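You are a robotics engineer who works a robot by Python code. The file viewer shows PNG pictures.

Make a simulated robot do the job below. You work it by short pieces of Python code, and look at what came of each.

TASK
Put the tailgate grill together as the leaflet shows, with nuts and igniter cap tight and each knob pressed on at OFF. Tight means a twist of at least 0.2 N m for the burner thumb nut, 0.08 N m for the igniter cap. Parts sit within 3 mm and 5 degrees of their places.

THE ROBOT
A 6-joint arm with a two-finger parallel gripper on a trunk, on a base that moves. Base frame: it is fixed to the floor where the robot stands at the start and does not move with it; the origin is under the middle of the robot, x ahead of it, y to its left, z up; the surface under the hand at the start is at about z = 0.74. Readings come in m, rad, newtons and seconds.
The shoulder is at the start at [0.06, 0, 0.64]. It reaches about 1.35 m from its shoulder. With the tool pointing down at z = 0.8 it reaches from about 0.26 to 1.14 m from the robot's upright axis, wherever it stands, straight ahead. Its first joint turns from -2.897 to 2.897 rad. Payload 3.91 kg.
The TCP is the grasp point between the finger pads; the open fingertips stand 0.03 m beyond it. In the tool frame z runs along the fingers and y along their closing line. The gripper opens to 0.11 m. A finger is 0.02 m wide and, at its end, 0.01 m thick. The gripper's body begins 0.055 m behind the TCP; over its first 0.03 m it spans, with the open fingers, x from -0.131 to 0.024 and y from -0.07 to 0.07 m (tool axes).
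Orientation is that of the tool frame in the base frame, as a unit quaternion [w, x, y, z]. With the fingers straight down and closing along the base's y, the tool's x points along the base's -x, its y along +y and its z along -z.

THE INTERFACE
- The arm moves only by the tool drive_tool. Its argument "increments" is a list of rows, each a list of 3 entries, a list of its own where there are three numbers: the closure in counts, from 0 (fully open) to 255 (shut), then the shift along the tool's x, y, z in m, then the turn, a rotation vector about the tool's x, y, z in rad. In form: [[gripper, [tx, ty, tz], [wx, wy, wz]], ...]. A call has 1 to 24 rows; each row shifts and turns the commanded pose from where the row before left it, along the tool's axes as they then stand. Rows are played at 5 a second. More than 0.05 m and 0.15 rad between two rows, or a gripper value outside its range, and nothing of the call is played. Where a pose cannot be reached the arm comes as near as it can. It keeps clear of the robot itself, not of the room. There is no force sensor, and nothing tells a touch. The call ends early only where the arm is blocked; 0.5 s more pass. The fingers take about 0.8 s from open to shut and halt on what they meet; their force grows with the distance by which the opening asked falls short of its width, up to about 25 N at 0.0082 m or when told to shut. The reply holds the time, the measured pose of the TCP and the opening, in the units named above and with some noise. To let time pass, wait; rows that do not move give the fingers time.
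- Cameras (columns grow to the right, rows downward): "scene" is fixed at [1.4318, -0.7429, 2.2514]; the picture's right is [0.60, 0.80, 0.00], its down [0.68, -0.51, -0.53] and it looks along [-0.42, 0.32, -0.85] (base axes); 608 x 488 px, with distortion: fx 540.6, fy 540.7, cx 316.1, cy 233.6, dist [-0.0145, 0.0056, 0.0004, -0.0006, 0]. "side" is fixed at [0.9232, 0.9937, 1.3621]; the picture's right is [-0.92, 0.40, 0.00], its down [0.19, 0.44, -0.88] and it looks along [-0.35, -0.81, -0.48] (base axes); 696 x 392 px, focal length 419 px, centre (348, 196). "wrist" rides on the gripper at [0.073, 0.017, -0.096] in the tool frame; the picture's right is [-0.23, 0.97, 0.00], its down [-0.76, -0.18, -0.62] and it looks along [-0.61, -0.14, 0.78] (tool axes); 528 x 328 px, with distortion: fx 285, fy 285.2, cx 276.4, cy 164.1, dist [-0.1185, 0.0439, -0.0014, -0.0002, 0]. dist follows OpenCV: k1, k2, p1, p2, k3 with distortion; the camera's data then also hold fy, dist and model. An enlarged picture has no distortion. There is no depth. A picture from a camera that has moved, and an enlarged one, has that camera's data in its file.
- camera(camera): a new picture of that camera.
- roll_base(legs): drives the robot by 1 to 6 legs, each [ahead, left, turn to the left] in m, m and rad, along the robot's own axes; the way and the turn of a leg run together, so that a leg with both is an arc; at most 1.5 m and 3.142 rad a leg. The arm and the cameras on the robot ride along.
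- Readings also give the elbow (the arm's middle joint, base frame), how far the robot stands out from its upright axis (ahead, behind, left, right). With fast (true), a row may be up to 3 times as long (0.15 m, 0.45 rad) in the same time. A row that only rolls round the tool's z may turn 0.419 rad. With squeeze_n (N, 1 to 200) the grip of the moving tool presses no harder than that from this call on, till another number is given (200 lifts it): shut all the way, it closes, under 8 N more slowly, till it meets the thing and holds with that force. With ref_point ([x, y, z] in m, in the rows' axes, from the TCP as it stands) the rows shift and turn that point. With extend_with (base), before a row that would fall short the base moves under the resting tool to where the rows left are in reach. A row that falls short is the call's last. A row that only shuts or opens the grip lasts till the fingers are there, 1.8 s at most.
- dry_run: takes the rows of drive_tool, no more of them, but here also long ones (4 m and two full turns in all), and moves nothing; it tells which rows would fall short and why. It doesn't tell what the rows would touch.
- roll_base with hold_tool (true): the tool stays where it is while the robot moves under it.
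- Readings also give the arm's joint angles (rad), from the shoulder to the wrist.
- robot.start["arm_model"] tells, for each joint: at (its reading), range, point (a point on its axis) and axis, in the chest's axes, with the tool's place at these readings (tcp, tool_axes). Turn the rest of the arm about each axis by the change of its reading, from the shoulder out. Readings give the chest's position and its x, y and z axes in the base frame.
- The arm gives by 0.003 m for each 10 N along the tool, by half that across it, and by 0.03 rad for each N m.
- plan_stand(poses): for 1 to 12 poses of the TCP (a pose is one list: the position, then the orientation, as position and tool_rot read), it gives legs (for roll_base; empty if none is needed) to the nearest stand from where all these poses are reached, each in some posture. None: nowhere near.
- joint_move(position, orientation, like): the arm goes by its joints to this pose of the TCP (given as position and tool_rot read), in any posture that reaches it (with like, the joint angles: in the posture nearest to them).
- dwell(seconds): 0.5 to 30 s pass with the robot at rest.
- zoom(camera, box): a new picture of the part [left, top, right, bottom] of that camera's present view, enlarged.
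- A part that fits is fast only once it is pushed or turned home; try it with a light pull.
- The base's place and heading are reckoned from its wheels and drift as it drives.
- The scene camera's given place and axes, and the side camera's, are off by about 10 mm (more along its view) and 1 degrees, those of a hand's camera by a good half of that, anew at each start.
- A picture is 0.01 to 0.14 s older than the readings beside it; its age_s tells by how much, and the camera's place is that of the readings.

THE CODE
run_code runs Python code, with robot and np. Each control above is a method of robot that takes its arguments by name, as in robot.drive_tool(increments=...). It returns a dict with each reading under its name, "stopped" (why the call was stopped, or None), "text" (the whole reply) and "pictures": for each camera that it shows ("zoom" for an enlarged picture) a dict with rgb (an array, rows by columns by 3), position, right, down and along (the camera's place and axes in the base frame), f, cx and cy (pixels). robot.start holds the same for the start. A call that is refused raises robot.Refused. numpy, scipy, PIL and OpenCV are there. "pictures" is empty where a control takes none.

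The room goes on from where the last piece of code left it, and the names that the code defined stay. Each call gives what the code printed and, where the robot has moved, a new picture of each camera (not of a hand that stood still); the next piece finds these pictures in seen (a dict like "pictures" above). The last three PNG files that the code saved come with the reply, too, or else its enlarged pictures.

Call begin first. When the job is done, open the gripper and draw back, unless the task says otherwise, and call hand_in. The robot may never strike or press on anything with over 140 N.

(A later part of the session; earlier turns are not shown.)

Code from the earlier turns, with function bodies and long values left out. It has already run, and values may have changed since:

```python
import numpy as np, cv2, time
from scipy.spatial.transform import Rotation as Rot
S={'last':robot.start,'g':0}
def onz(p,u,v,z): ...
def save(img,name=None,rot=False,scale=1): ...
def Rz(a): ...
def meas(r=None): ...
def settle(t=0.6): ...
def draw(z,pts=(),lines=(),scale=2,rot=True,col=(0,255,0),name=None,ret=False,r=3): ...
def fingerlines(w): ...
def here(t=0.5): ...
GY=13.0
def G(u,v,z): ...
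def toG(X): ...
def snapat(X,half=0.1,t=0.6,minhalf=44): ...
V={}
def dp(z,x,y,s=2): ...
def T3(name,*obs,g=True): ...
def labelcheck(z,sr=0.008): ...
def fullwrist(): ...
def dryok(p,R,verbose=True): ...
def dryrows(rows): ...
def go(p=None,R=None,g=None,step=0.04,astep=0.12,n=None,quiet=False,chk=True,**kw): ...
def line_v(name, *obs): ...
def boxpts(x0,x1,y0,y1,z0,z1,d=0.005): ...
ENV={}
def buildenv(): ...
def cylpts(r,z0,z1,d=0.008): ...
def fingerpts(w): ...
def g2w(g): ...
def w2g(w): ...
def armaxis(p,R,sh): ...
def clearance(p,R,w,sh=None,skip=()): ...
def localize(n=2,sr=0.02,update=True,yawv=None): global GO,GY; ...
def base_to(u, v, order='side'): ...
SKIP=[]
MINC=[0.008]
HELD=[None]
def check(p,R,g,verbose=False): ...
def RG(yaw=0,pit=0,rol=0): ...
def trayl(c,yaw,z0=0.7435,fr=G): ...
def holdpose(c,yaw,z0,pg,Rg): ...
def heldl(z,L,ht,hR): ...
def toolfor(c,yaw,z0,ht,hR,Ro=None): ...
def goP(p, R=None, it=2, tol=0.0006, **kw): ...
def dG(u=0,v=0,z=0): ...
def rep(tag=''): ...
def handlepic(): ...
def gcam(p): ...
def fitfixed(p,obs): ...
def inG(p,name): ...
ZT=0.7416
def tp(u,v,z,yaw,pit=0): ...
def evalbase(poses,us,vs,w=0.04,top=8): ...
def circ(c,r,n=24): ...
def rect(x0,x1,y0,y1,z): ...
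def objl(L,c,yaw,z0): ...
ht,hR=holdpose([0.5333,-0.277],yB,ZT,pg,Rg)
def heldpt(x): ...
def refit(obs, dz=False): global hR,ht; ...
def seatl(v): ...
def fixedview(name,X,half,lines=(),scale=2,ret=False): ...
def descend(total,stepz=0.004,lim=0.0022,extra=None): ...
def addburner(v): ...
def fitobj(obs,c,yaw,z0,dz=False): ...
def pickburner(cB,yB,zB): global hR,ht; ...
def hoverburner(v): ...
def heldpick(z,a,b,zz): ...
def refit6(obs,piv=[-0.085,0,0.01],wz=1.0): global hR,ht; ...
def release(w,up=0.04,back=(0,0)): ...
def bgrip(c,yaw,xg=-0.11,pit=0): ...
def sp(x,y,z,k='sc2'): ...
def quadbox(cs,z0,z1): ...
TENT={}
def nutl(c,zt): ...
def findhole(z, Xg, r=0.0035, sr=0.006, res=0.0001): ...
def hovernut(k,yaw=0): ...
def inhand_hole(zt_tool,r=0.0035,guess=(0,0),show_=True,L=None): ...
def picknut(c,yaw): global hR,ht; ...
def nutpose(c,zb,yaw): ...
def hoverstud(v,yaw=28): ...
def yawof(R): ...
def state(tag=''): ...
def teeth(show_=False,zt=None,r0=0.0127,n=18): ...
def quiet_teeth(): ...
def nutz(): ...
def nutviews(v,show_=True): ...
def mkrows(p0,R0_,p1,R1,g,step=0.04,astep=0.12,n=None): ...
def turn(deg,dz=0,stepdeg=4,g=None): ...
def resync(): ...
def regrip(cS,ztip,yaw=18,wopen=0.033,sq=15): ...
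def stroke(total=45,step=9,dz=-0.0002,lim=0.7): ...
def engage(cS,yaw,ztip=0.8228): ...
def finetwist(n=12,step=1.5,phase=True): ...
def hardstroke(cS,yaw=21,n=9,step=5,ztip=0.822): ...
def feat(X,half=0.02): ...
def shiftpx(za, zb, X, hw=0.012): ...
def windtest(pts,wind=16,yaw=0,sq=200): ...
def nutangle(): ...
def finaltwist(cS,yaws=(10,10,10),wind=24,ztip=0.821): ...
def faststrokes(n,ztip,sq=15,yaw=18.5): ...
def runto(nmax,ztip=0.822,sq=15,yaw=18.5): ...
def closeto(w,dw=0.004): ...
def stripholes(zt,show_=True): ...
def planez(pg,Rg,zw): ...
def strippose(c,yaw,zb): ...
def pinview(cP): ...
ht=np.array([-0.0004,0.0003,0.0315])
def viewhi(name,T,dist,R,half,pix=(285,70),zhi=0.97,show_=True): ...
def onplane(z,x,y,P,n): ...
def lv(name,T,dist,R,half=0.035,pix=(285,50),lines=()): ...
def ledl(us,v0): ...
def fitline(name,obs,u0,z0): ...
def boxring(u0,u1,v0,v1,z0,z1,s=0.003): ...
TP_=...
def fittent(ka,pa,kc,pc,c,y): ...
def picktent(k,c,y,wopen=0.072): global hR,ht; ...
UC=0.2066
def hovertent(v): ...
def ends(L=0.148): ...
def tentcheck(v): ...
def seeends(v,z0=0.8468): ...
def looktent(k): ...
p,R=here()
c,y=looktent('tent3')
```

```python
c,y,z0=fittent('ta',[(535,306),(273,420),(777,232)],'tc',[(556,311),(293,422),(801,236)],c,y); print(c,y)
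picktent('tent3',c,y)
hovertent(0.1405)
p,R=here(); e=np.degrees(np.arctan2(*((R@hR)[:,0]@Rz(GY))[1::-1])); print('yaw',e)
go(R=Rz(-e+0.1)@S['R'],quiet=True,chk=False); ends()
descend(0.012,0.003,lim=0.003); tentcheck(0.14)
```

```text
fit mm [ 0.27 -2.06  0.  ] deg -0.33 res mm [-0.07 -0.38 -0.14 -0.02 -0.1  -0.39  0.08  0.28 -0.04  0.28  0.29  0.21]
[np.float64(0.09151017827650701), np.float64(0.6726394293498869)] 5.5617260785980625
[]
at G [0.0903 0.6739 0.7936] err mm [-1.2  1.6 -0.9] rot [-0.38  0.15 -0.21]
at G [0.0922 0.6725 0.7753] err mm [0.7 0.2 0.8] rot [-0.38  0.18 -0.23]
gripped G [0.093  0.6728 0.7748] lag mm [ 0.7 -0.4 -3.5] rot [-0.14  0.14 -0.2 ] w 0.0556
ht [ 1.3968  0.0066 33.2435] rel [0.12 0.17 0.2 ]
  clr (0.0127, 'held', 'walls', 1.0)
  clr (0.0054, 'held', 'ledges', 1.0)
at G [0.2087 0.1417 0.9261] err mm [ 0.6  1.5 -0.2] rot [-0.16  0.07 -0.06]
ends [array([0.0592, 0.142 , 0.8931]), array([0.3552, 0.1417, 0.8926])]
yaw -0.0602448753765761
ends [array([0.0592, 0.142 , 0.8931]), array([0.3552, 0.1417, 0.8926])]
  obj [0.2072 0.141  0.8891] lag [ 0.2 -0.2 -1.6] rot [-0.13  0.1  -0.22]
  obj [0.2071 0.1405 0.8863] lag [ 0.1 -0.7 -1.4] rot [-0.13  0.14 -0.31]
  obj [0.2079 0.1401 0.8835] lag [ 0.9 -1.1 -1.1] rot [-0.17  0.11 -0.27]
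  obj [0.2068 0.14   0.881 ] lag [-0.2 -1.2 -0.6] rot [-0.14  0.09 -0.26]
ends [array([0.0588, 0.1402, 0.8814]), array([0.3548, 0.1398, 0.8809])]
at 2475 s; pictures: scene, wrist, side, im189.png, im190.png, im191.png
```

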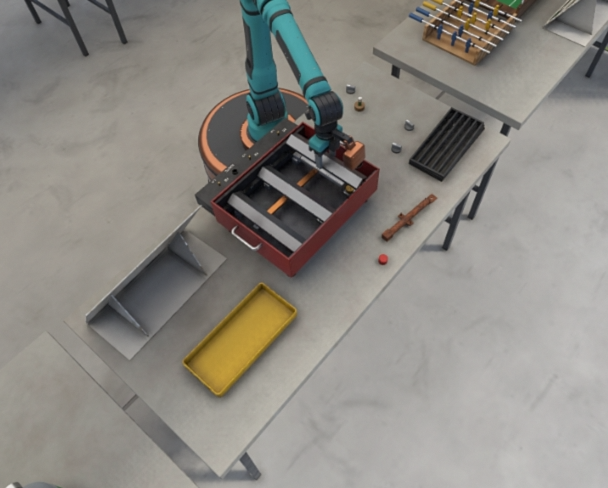

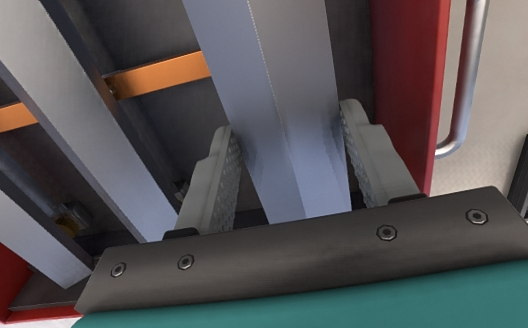

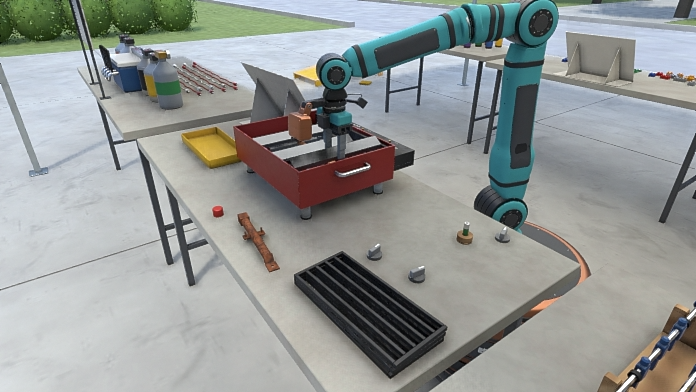

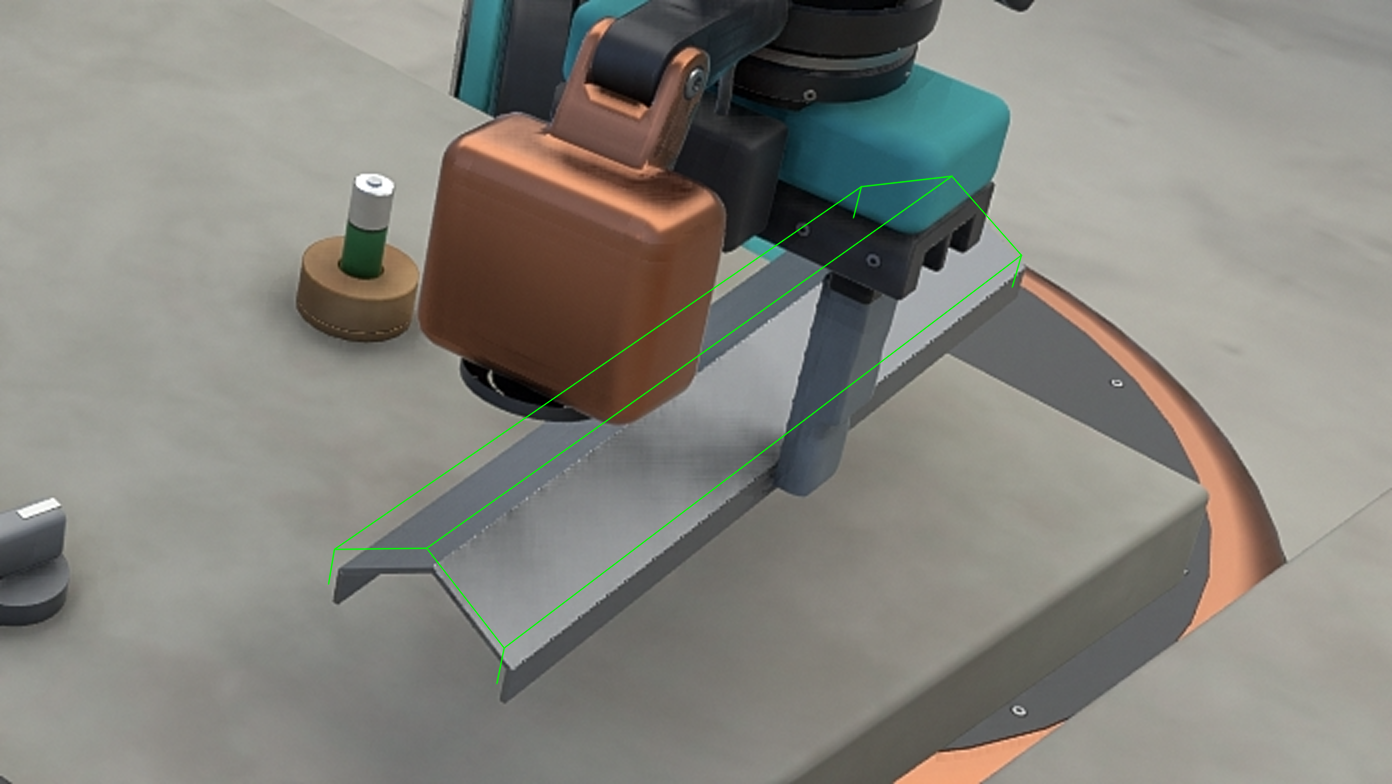

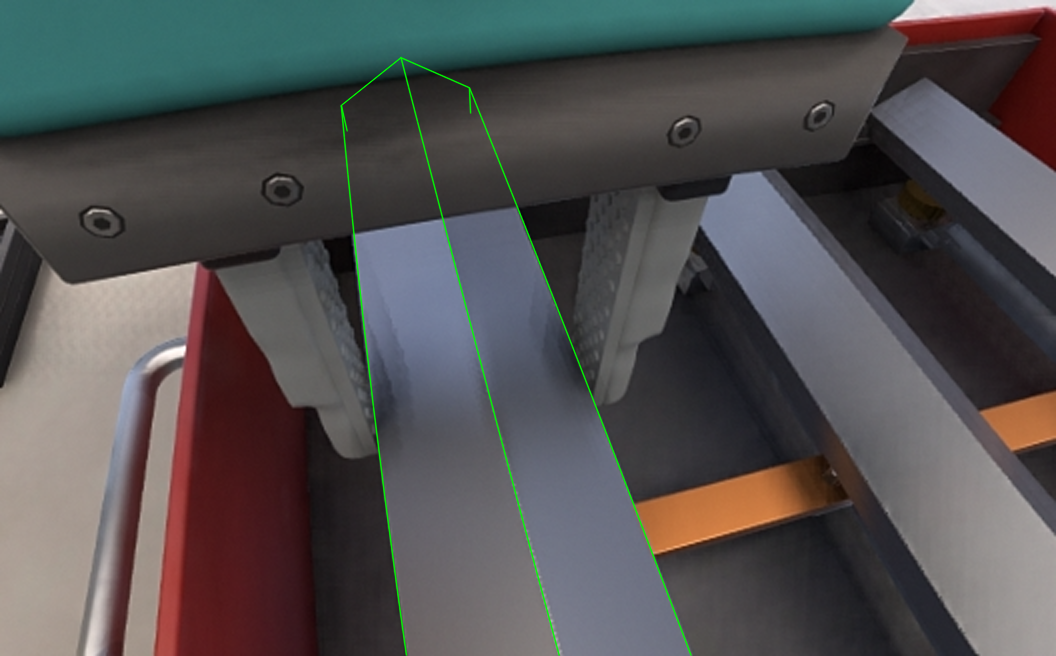

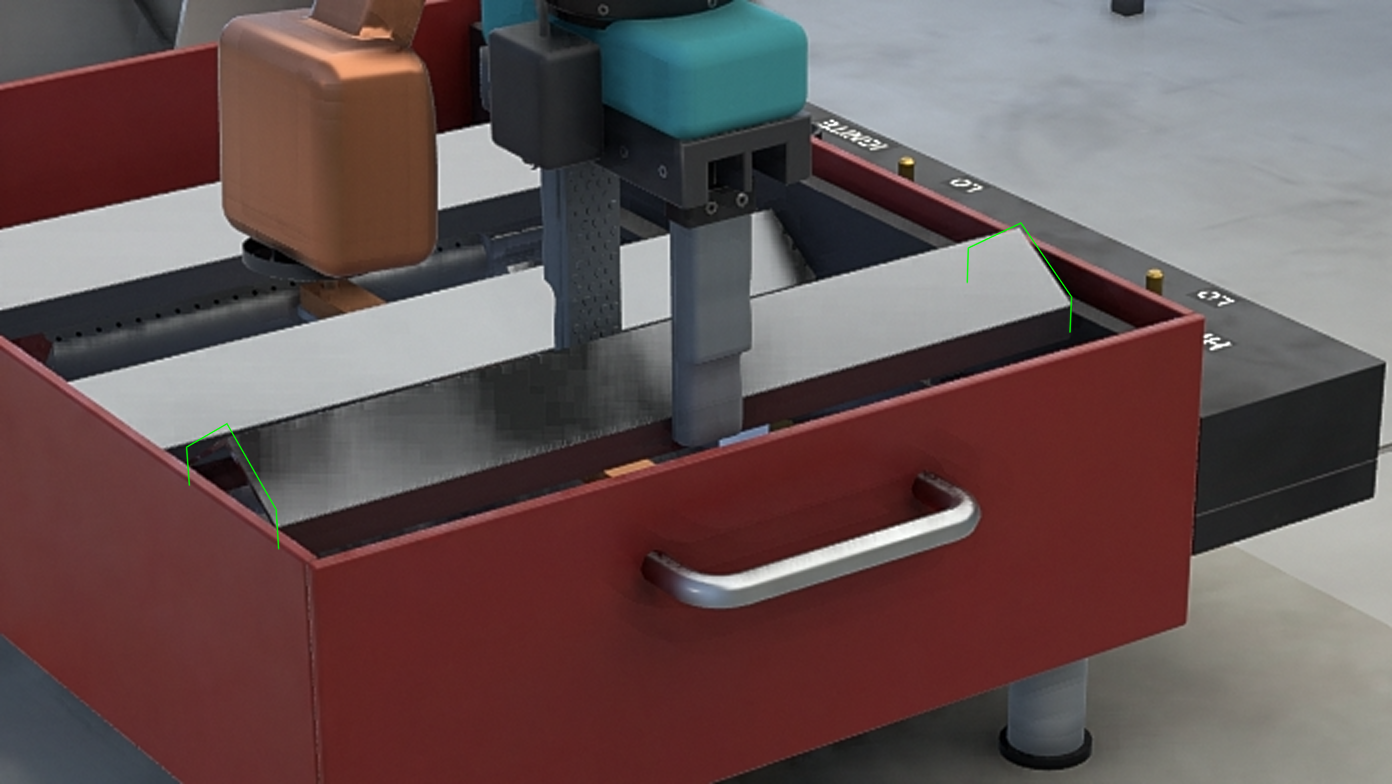

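```python
go(S['p']+dG(0,0.0003,-0.023),step=0.004,quiet=True,chk=False); ends()
descend(0.014,0.002,lim=0.0016); ends(); p,R=here()
if toG(p+R@ht)[2]<0.8485:
    go(S['p']+dG(0,0,0.001),quiet=True,chk=False); release(0.072,up=0.03); go(S['p']+dG(0,0,0.07),step=0.03,quiet=True,chk=False); MINC[0]=0.006
    seeends(0.14)
else: tentcheck(0.14)
```

```text
ends [array([0.0595, 0.1415, 0.8589]), array([0.3555, 0.1413, 0.8583])]
  obj [0.2069 0.1414 0.8559] lag [-0.1 -0.1 -0.8] rot [-0.16  0.08 -0.24]
  obj [0.2067 0.1415 0.8542] lag [-0.3 -0.  -0.4] rot [-0.14  0.09 -0.26]
  obj [0.2071 0.1415 0.8513] lag [ 0.1 -0.1 -1.4] rot [-0.14  0.12 -0.3 ]
  obj [0.2075 0.1419 0.8502] lag [ 0.4  0.4 -0.5] rot [-0.1  -0.06 -0.43]
  obj [0.2069 0.1414 0.8473] lag [-0.1 -0.2 -1.3] rot [-0.11  0.08 -0.3 ]
  obj [0.2069 0.1412 0.8445] lag [-0.1 -0.3 -2.2] rot [-0.16  0.07 -0.34]
  obj [0.2069 0.1413 0.8441] lag [-0.1 -0.3 -0.6] rot [-0.05  0.02 -0.35]
ends [array([0.0589, 0.1418, 0.8442]), array([0.3549, 0.1409, 0.844 ])]
at 2498 s; pictures: scene, wrist, side, im192.png, im193.png
```

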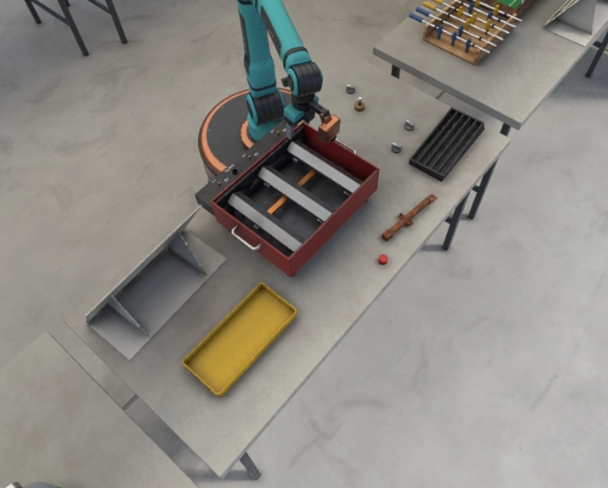

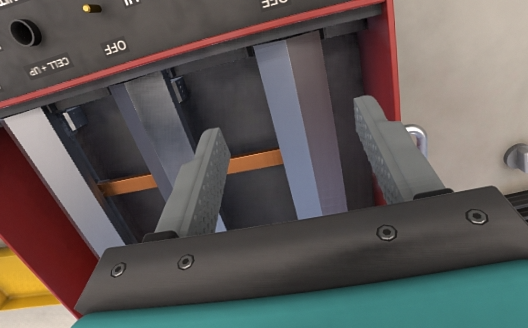

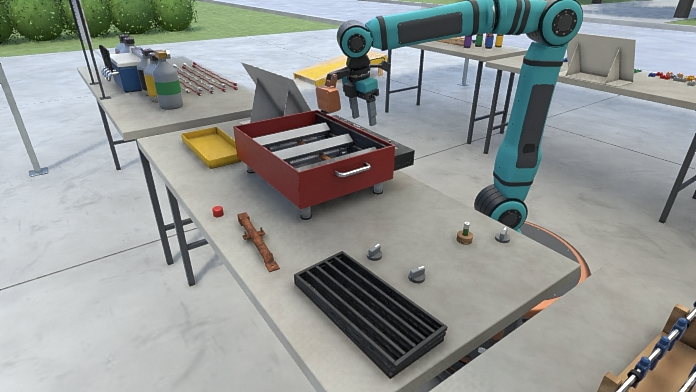

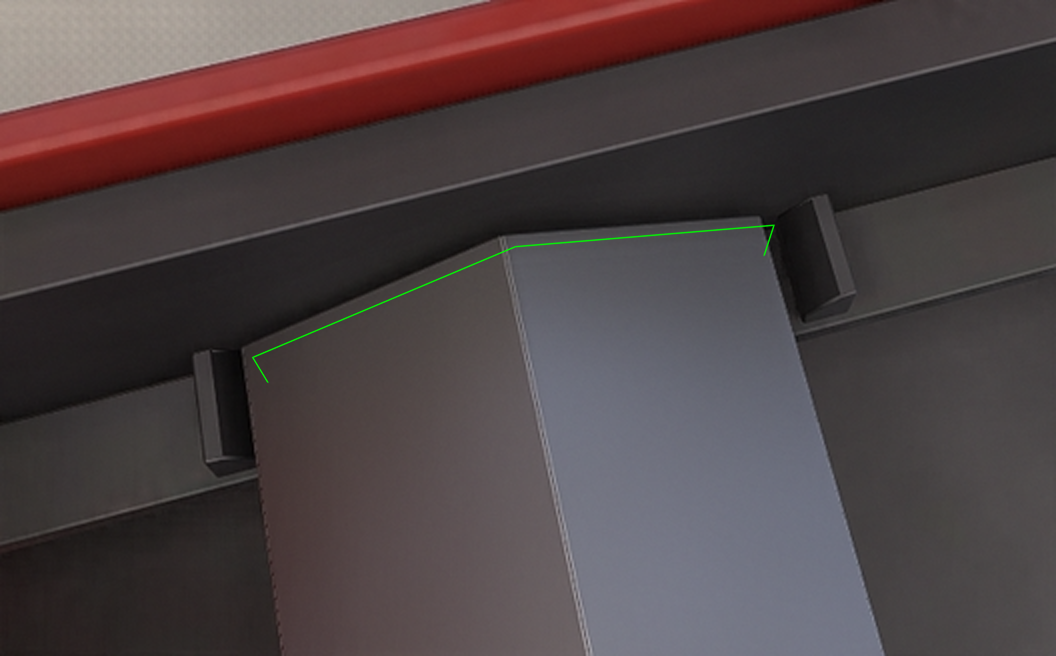

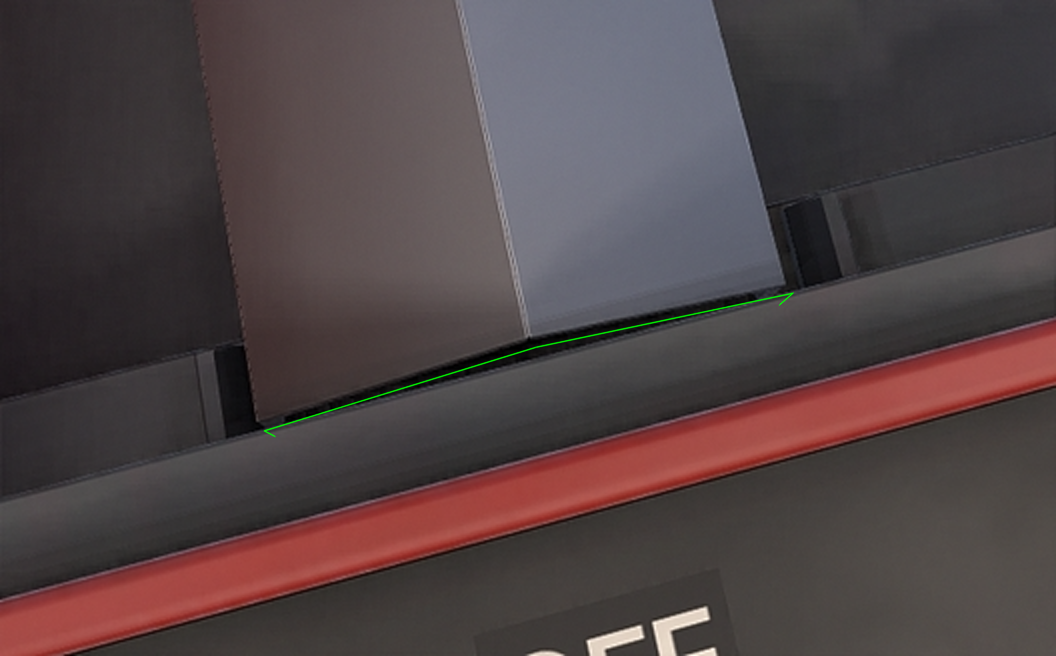

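```python
ENV['tentL']=np.array([UC,0.141,0.8468])+TP_; buildenv()
go([S['p'][0],S['p'][1],1.0],RG(0,0),quiet=True)
viewhi('gr0',G(0.4295,0.566,0.778),0.36,RG(0,0),0.25,pix=(285,60),zhi=1.0)
viewhi('gr1',G(0.44,0.411,0.778),0.26,RG(94,5),0.10,pix=(285,60),zhi=1.0)
viewhi('gr2',G(0.419,0.72,0.778),0.26,RG(94,-8),0.10,pix=(285,50),zhi=1.0);
```

```text
at 2514 s; pictures: scene, wrist, side, im194.png, im195.png, im196.png
```

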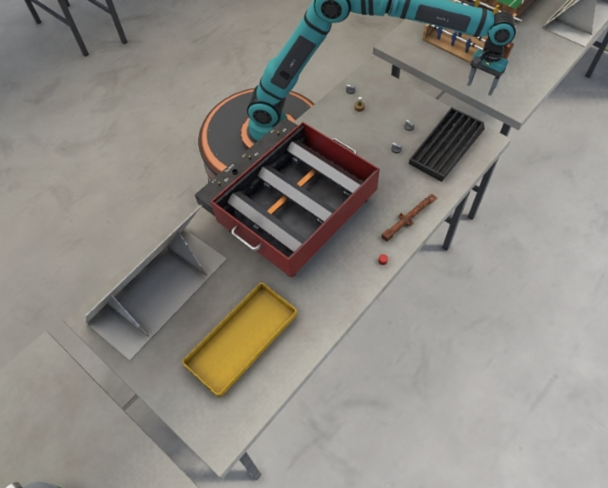

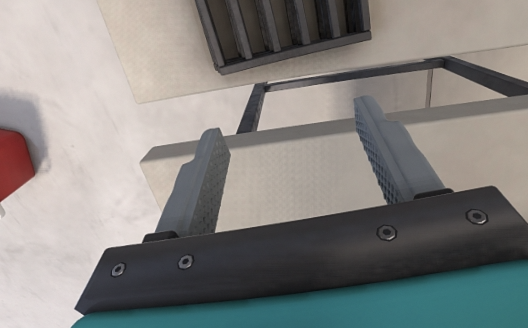

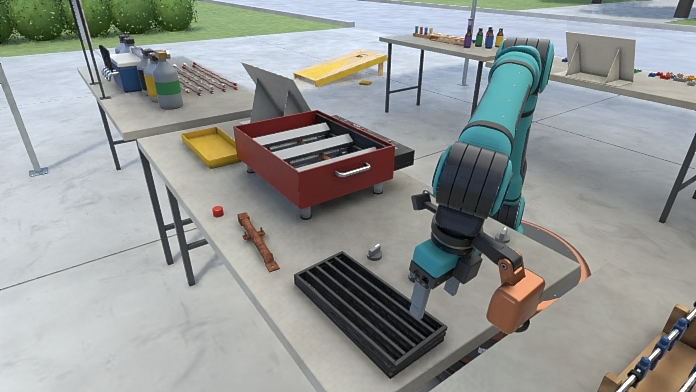

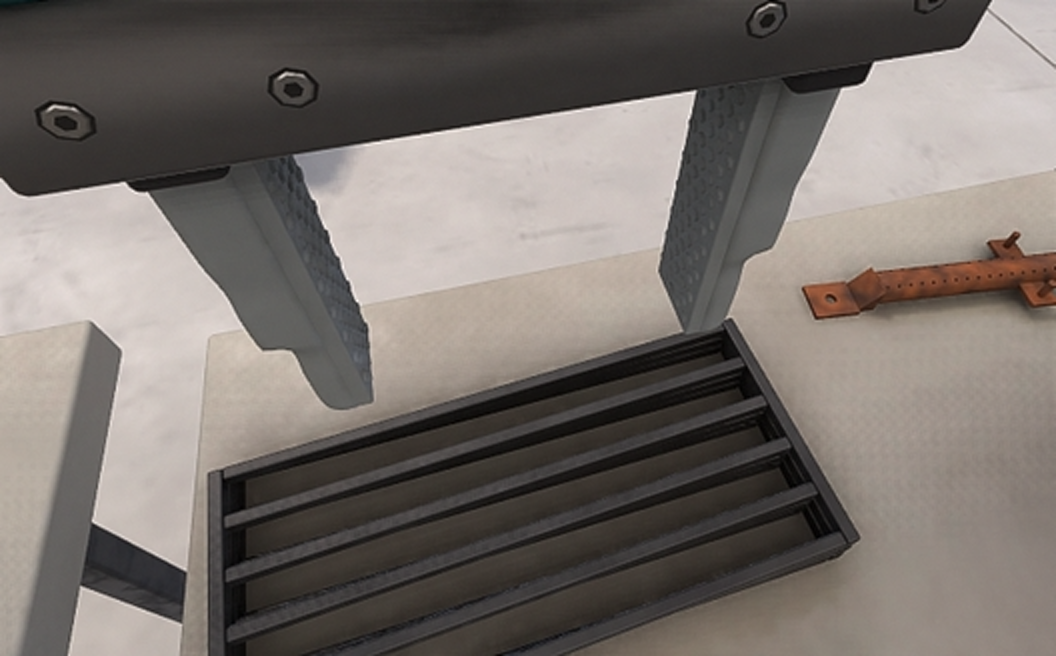

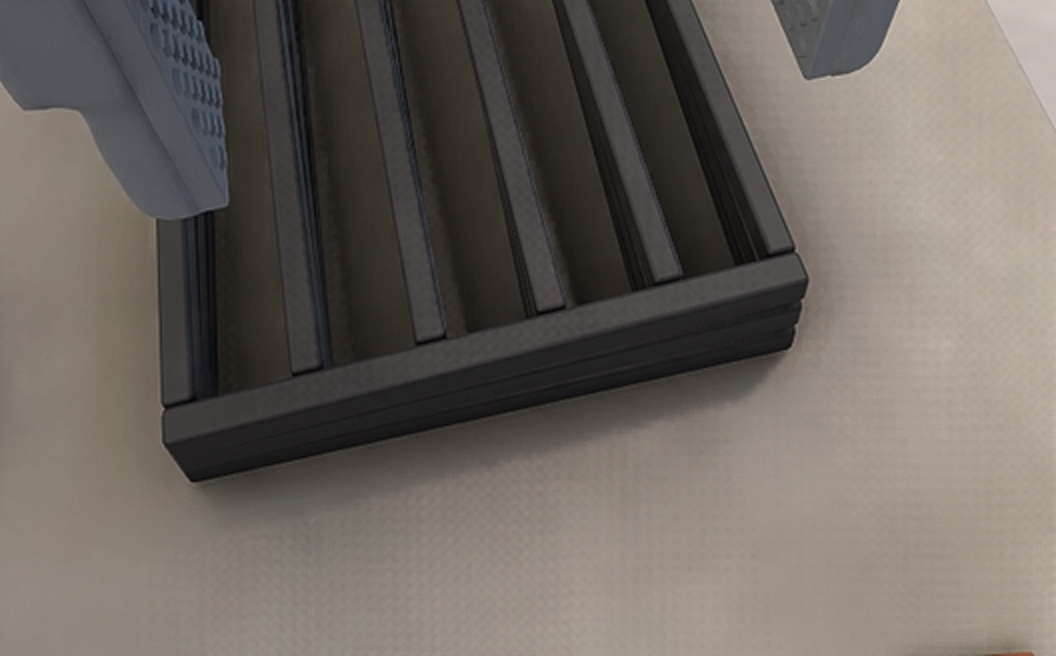

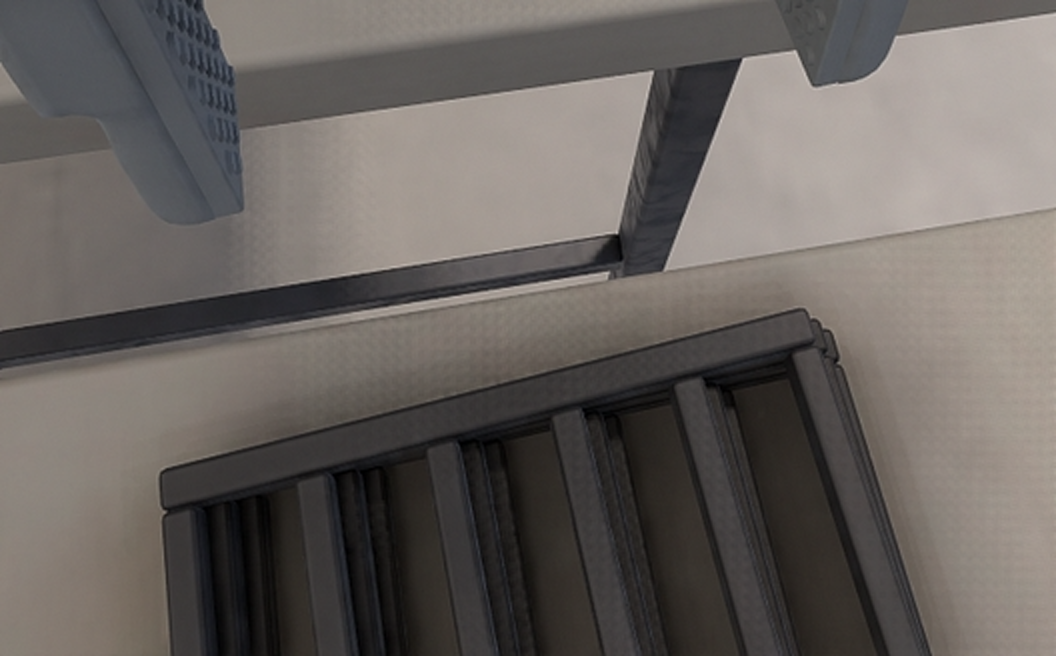

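```python
T3('+u-v',('gr0',731,318),('gr1',808,276)); T3('-u-v',('gr0',860,540),('gr1',164,443)); T3('+u+v',('gr0',209,471),('gr2',805,309))
for k,q in (('gr1',(193,482)),('gr1',(792,347))): print('foot',toG(onz(*dp(V[k],*q),ZT)))
F=onz(*dp(V['gr1'],792,347),ZT)
for q in ((808,276),(804,298),(799,322)): print(toG(onplane(V['gr1'],*q,F,dG(-0.07,1,0))))
for zt in (0.7776,):
    C=[toG(onz(*dp(V[k],*q),zt)) for k,q in (('gr1',(808,276)),('gr1',(164,443)),('gr2',(161,472)),('gr2',(805,309)))]
    print(np.array(C)); print([round(np.linalg.norm(C[i]-C[i-1]),4) for i in range(4)],np.mean(C,0),np.degrees(np.arctan2(*((C[2]+C[3]-C[0]-C[1])[1::-1]))))
    B=[toG(onz(*dp(V['gr1'],*q),zt)) for q in ((162,405),(194,399),(292,375),(322,368),(416,343),(446,336),(538,313),(566,306),(655,282),(683,275),(770,255),(795,249))]
    d=(C[0]-C[1])/np.linalg.norm(C[0]-C[1]); print([round((b-(C[0]+C[1])/2)@d,4) for b in B])
```

```text
+u-v [0.5027 0.4201 0.7708] res mm [0.2 0.2]
-u-v [0.3668 0.4094 0.7696] res mm [0.3 0.3]
+u+v [0.4809 0.7283 0.7683] res mm [0.7 0.7]
foot [0.3654 0.4112 0.7416]
foot [0.5016 0.4171 0.7416]
[0.5007 0.417  0.7773]
[0.5012 0.4171 0.7669]
[0.5016 0.4171 0.7548]
[[0.5006 0.4169 0.7776]
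 [0.3687 0.4059 0.7776]
 [0.3462 0.7168 0.7776]
 [0.4781 0.727  0.7776]]
[np.float64(0.3109), np.float64(0.1323), np.float64(0.3117), np.float64(0.1323)] [0.4234 0.5667 0.7776] 94.14548214336878
[np.float64(-0.0663), np.float64(-0.0601), np.float64(-0.0409), np.float64(-0.0349), np.float64(-0.0158), np.float64(-0.0096), np.float64(0.0096), np.float64(0.0156), np.float64(0.0349), np.float64(0.041), np.float64(0.0602), np.float64(0.0659)]
at 2514 s; pictures: none, as the robot has not moved
```

```python
for zt in (0.7716,0.770):
    C=[toG(onz(*dp(V[k],*q),zt)) for k,q in (('gr1',(808,276)),('gr1',(164,443)),('gr2',(161,472)),('gr2',(805,309)))]
    print([round(np.linalg.norm(C[i]-C[i-1]),4) for i in range(4)],np.mean(C,0),np.degrees(np.arctan2(*((C[2]+C[3]-C[0]-C[1])[1::-1]))))
GLn=0.155; GW=0.068
def densify(l,n=8): return [a+(b-a)*t for a,b in zip(l[:-1],l[1:]) for t in np.linspace(0,1,n,endpoint=False)]+[l[-1]]
GL=[densify(rect(-GLn,GLn,-GW,GW,0.01))]+[[np.array([x,s*yy,0.01]) for x in np.linspace(-0.147,0.147,13)] for s in (1,-1) for yy in (0.010,0.016)]
GP=np.vstack([np.array([[x,yy,zz] for x in np.linspace(-GLn,GLn,63) for yy in (-0.068,-0.039,-0.013,0.013,0.039,0.068) for zz in (0,0.01)]),np.array([[x,yy,zz] for x in (-GLn,GLn) for yy in np.linspace(-GW,GW,28) for zz in (0,0.01)])])
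def fitgrate(ka,pa,kc,pc,c,y,z0):
    obs=[(V[ka],[-GLn,s*GW,0.01],*q) for s,q in zip((1,-1),pa)]+[(V[kc],[GLn,s*GW,0.01],*q) for s,q in zip((1,-1),pc)]
    return fitobj(obs,c,y,z0)
c,y,z0=fitgrate('gr1',[(164,443),(808,276)],'gr2',[(161,472),(805,309)],[0.4234,0.568],94.1,0.7616); print(c,y)
def hovergrate(c,y,z0,wopen=0.041):
    ENV.pop('grates',None); buildenv(); SKIP[:]=[]; MINC[0]=0.003; HELD[0]=None
    R=RG(y); p=G(c[0],c[1],z0+0.025)-R@np.array([0,0.0003,0.03])
    if np.linalg.norm((p-S['p'])[:2])>0.02: go([p[0],p[1],max(S['p'][2],0.9)],R,g=w2g(wopen),quiet=True,squeeze_n=200)
    go(p+dG(0,0,0.03),step=0.03,quiet=True); goP(p,step=0.015,it=3)
    z=snapat(G(c[0],c[1],z0+0.01),0.06); V['gh']=z; pm,Rm=meas()
    F=[[pm+Rm@np.array([x[0],x[1]+0.0003,0.03+0.015]) for x in rect(-0.01,0.01,s*wopen/2,s*(wopen/2+0.01),0)] for s in (1,-1)]
    draw(z,lines=objl(GL[1:],c,y,z0)+F); print(S['last']['gripper_width'])
hovergrate(c,y,z0)
```

```text
[np.float64(0.3093), np.float64(0.1356), np.float64(0.3101), np.float64(0.1354)] [0.4234 0.5685 0.7716] 94.17439200631918
[np.float64(0.3089), np.float64(0.1365), np.float64(0.3096), np.float64(0.1362)] [0.4234 0.5689 0.77  ] 94.18215199613746
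fit mm [-0.06  0.48 -0.  ] deg 0.13 res mm [ 0.1   0.47 -0.55 -0.63  0.56  0.34 -0.12 -0.05]
[np.float64(0.42334248502918), np.float64(0.5684787156113269)] 94.22952238070745
at G [0.4237 0.5688 0.8154] err mm [ 0.   0.3 -1.2] rot [-0.26 -0.08 -0.09]
0.0405
at 2522 s; pictures: scene, wrist, side, im197.png
```

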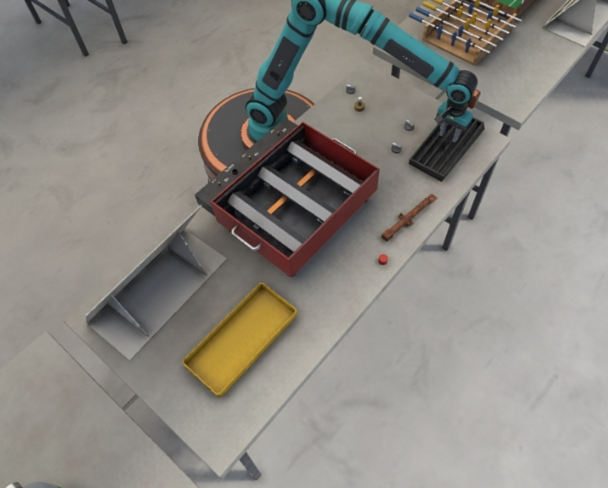

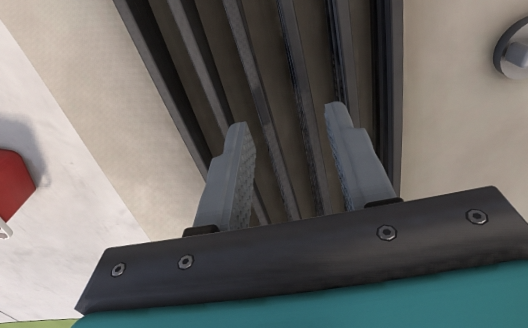

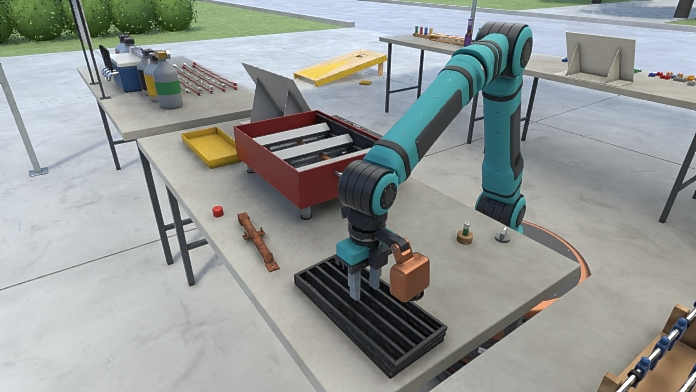

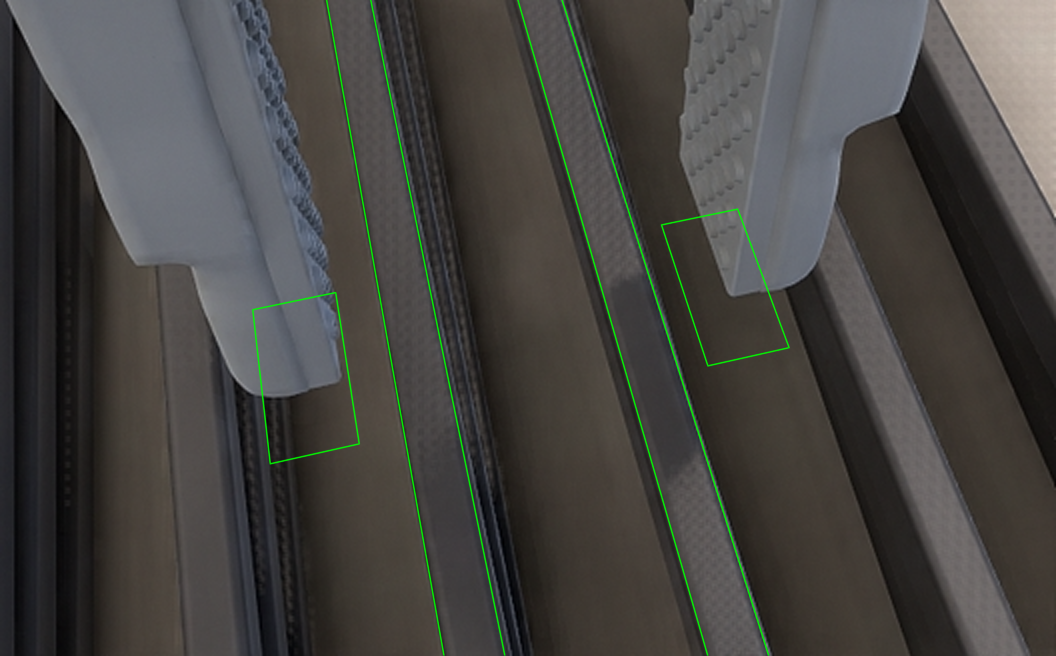

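```python
def pickgrate(c,y,z0,dz=0.002):
    global ht,hR
    SKIP[:]=[('fingers','table')]
    R=RG(y); p=G(c[0],c[1],z0+dz)-R@np.array([0,0.0003,0.03])
    goP(p+dG(0,0,0.004),step=0.005,it=1); goP(p,step=0.002,it=3)
    go(g=255,quiet=True,chk=False,squeeze_n=200); pg,Rg=rep('gripped')
    ht,hR=holdpose(c,y,z0,pg,Rg); print('ht',ht*1000,'rel',np.degrees(Rot.from_matrix(RG(0).T@Rz(GY)@hR.T).as_rotvec()).round(2))
    ht[1]=0.0003; ex=hR[:,0].copy(); ex[1]=0; ex/=np.linalg.norm(ex); ey=np.array([0,1.,0]); hR=np.column_stack([ex,ey,np.cross(ex,ey)])
    go(S['p']+dG(0,0,0.008),step=0.002,quiet=True,chk=False); go(S['p']+dG(0,0,0.014),step=0.005,quiet=True,chk=False); settle(); state()
    HELD[0]=ht+GP@hR.T; SKIP[:]=[]; MINC[0]=0.006
    z=fullwrist(); V['g1']=z; draw(z,lines=heldl(z,GL,ht,hR))
    p,R=meas(); fixedview('side',toG(p)+[0,0,-0.02],110,lines=[[p+R@(ht+hR@x) for x in l] for l in GL[:1]])
pickgrate(c,y,z0)
```

```text
at G [0.4228 0.5685 0.7966] err mm [-0.8 -0.  -1. ] rot [-0.27 -0.04 -0.06]
at G [0.4234 0.5685 0.7935] err mm [-0.3  0.  -0.1] rot [-0.28 -0.09 -0.09]
gripped G [0.4231 0.5688 0.7936] lag mm [-0.9 -1.1 -3.2] rot [-0.32  0.   -0.06] w 0.0331
ht [ 0.1087 -0.2045 31.9955] rel [-0.03  0.32  0.09]
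WARN off aim: t 2531.5 p [0.6224 0.435  0.7981] err [ 0.2876 -1.1494 -6.6637] rot err deg [-0.41  0.01  0.04] w 0.0331 stop None
 yaw 94.1 tip [0.4246 0.5684 0.7842] lag [ 0.6 -1.2 -4.6] rot [-0.44  0.03 -0.06] w 0.0331 j7 -1.381
at 2534 s; pictures: scene, wrist, side, im198.png, im199.png
```

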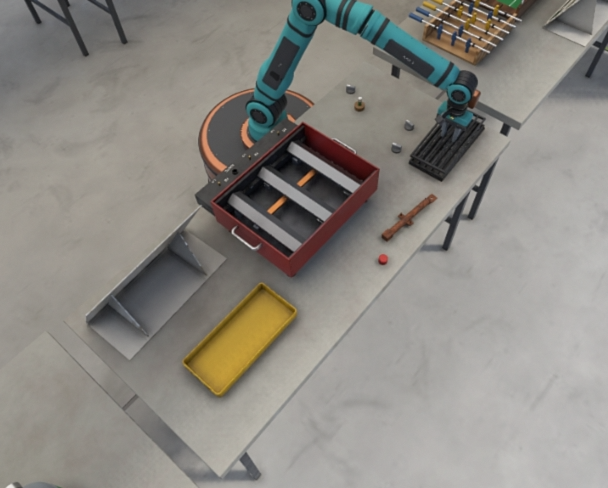

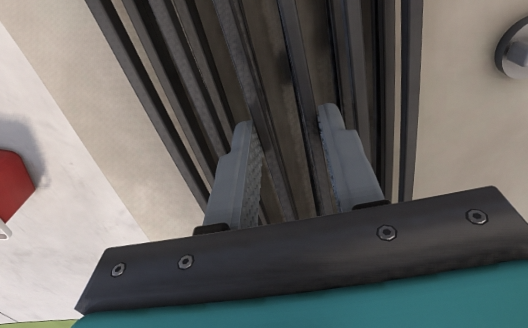

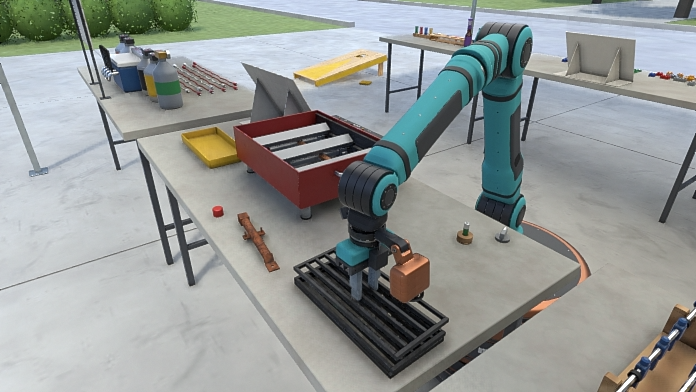

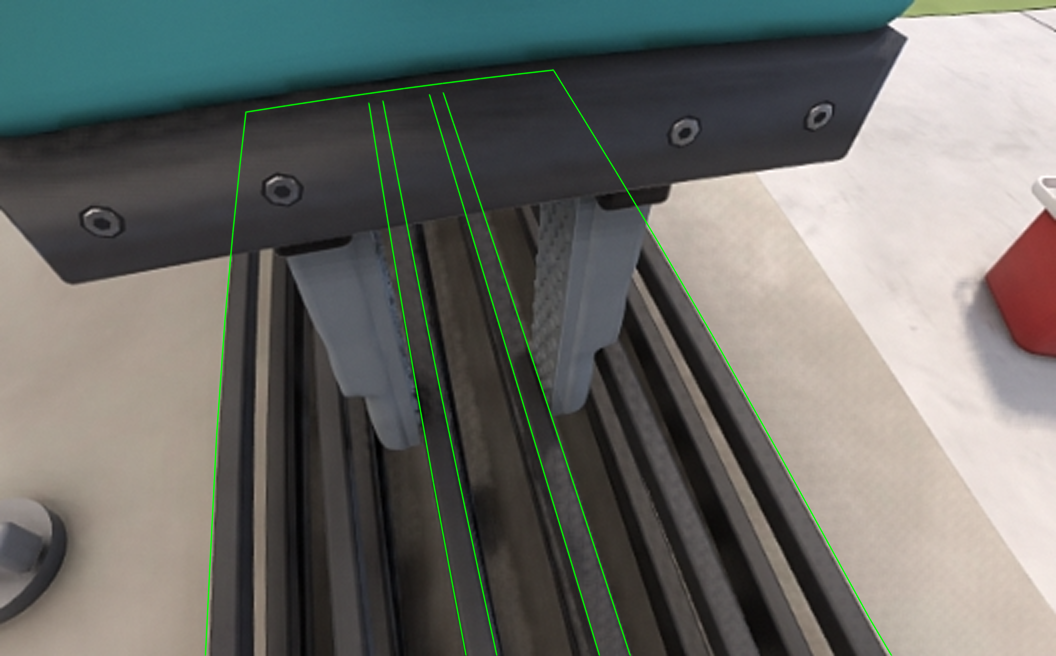

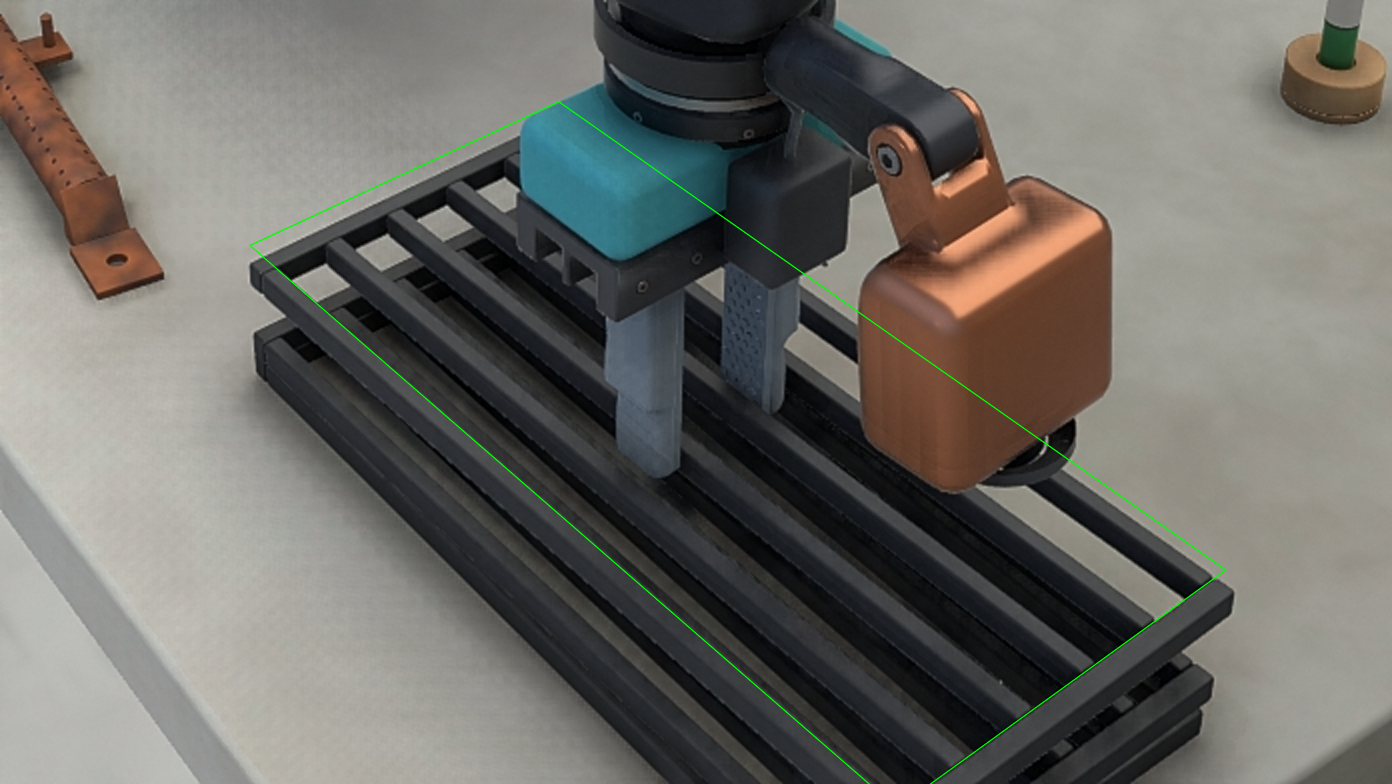

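```python
S['R']=Rot.from_rotvec(np.radians(-0.25)*Rz(GY)[:,0]).as_matrix()@S['R']; S['p']=S['p']+dG(0,-0.001,-0.003)
def alignobj(yaw=0,it=2):
    for i in range(it):
        p,R=here(); E=Rot.from_matrix(Rz(GY+yaw)@(R@hR).T).as_rotvec()
        if np.linalg.norm(E)<np.radians(0.12): break
        Rn=Rot.from_rotvec(E*0.9).as_matrix()@S['R']; go(S['p']+S['R']@ht-Rn@ht,Rn,quiet=True,chk=False)
    p,R=here(); print('obj rot',(np.degrees(Rot.from_matrix((R@hR)@Rz(GY+yaw).T).as_rotvec())@Rz(GY)).round(2))
def corners():
    p,R=here(); print('corners',np.array([toG(p+R@(ht+hR@np.array([a*GLn,b*GW,0]))) for a in (-1,1) for b in (-1,1)]).round(4).tolist())
def carrygrate(v):
    go([S['p'][0],S['p'][1],0.985],step=0.02,quiet=True)
    p,R=toolfor([0.33,0.36],0,0.955,ht,hR); go(p,R,step=0.02,astep=0.07,quiet=True)
    p,R=toolfor([UC,v],0,0.95,ht,hR); go(p,R,step=0.02,astep=0.06,quiet=True)
    MINC[0]=0.001
    p,R=toolfor([UC,v],0,0.915,ht,hR); go(p,R,step=0.012,quiet=True); alignobj()
    p,R=toolfor([UC,v],0,0.903,ht,hR); goP(p,S['R'],step=0.006,it=4,tol=0.0006); corners()
def gratecheck(v):
    corners(); p,R=meas(); z=fullwrist(); a=draw(z,lines=heldl(z,GL,ht,hR),ret=True)
    b=fixedview('side',np.array([0.2,v,0.89]),85,ret=True); c_=fixedview('scene',np.array([0.2,v,0.89]),72,ret=True)
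    save(a); save(b); save(c_)
carrygrate(-0.14); gratecheck(-0.14)
```

```text
clr (0.0174, 'held', 'walls', 1.0)
obj rot [ 0.02 -0.23 -0.17]
  clr (0.0055, 'held', 'walls', 1.0)
at G [ 0.2076 -0.1405  0.9344] err mm [ 0.7 -0.2 -0.6] rot [ 0.19  0.13 -0.21]
corners [[0.0522, -0.2077, 0.9019], [0.0526, -0.0717, 0.9019], [0.3622, -0.2088, 0.9029], [0.3626, -0.0728, 0.9029]]
corners [[0.0522, -0.2077, 0.9019], [0.0526, -0.0717, 0.9019], [0.3622, -0.2088, 0.9029], [0.3626, -0.0728, 0.9029]]
at 2558 s; pictures: scene, wrist, side, im200.png, im201.png, im202.png
```

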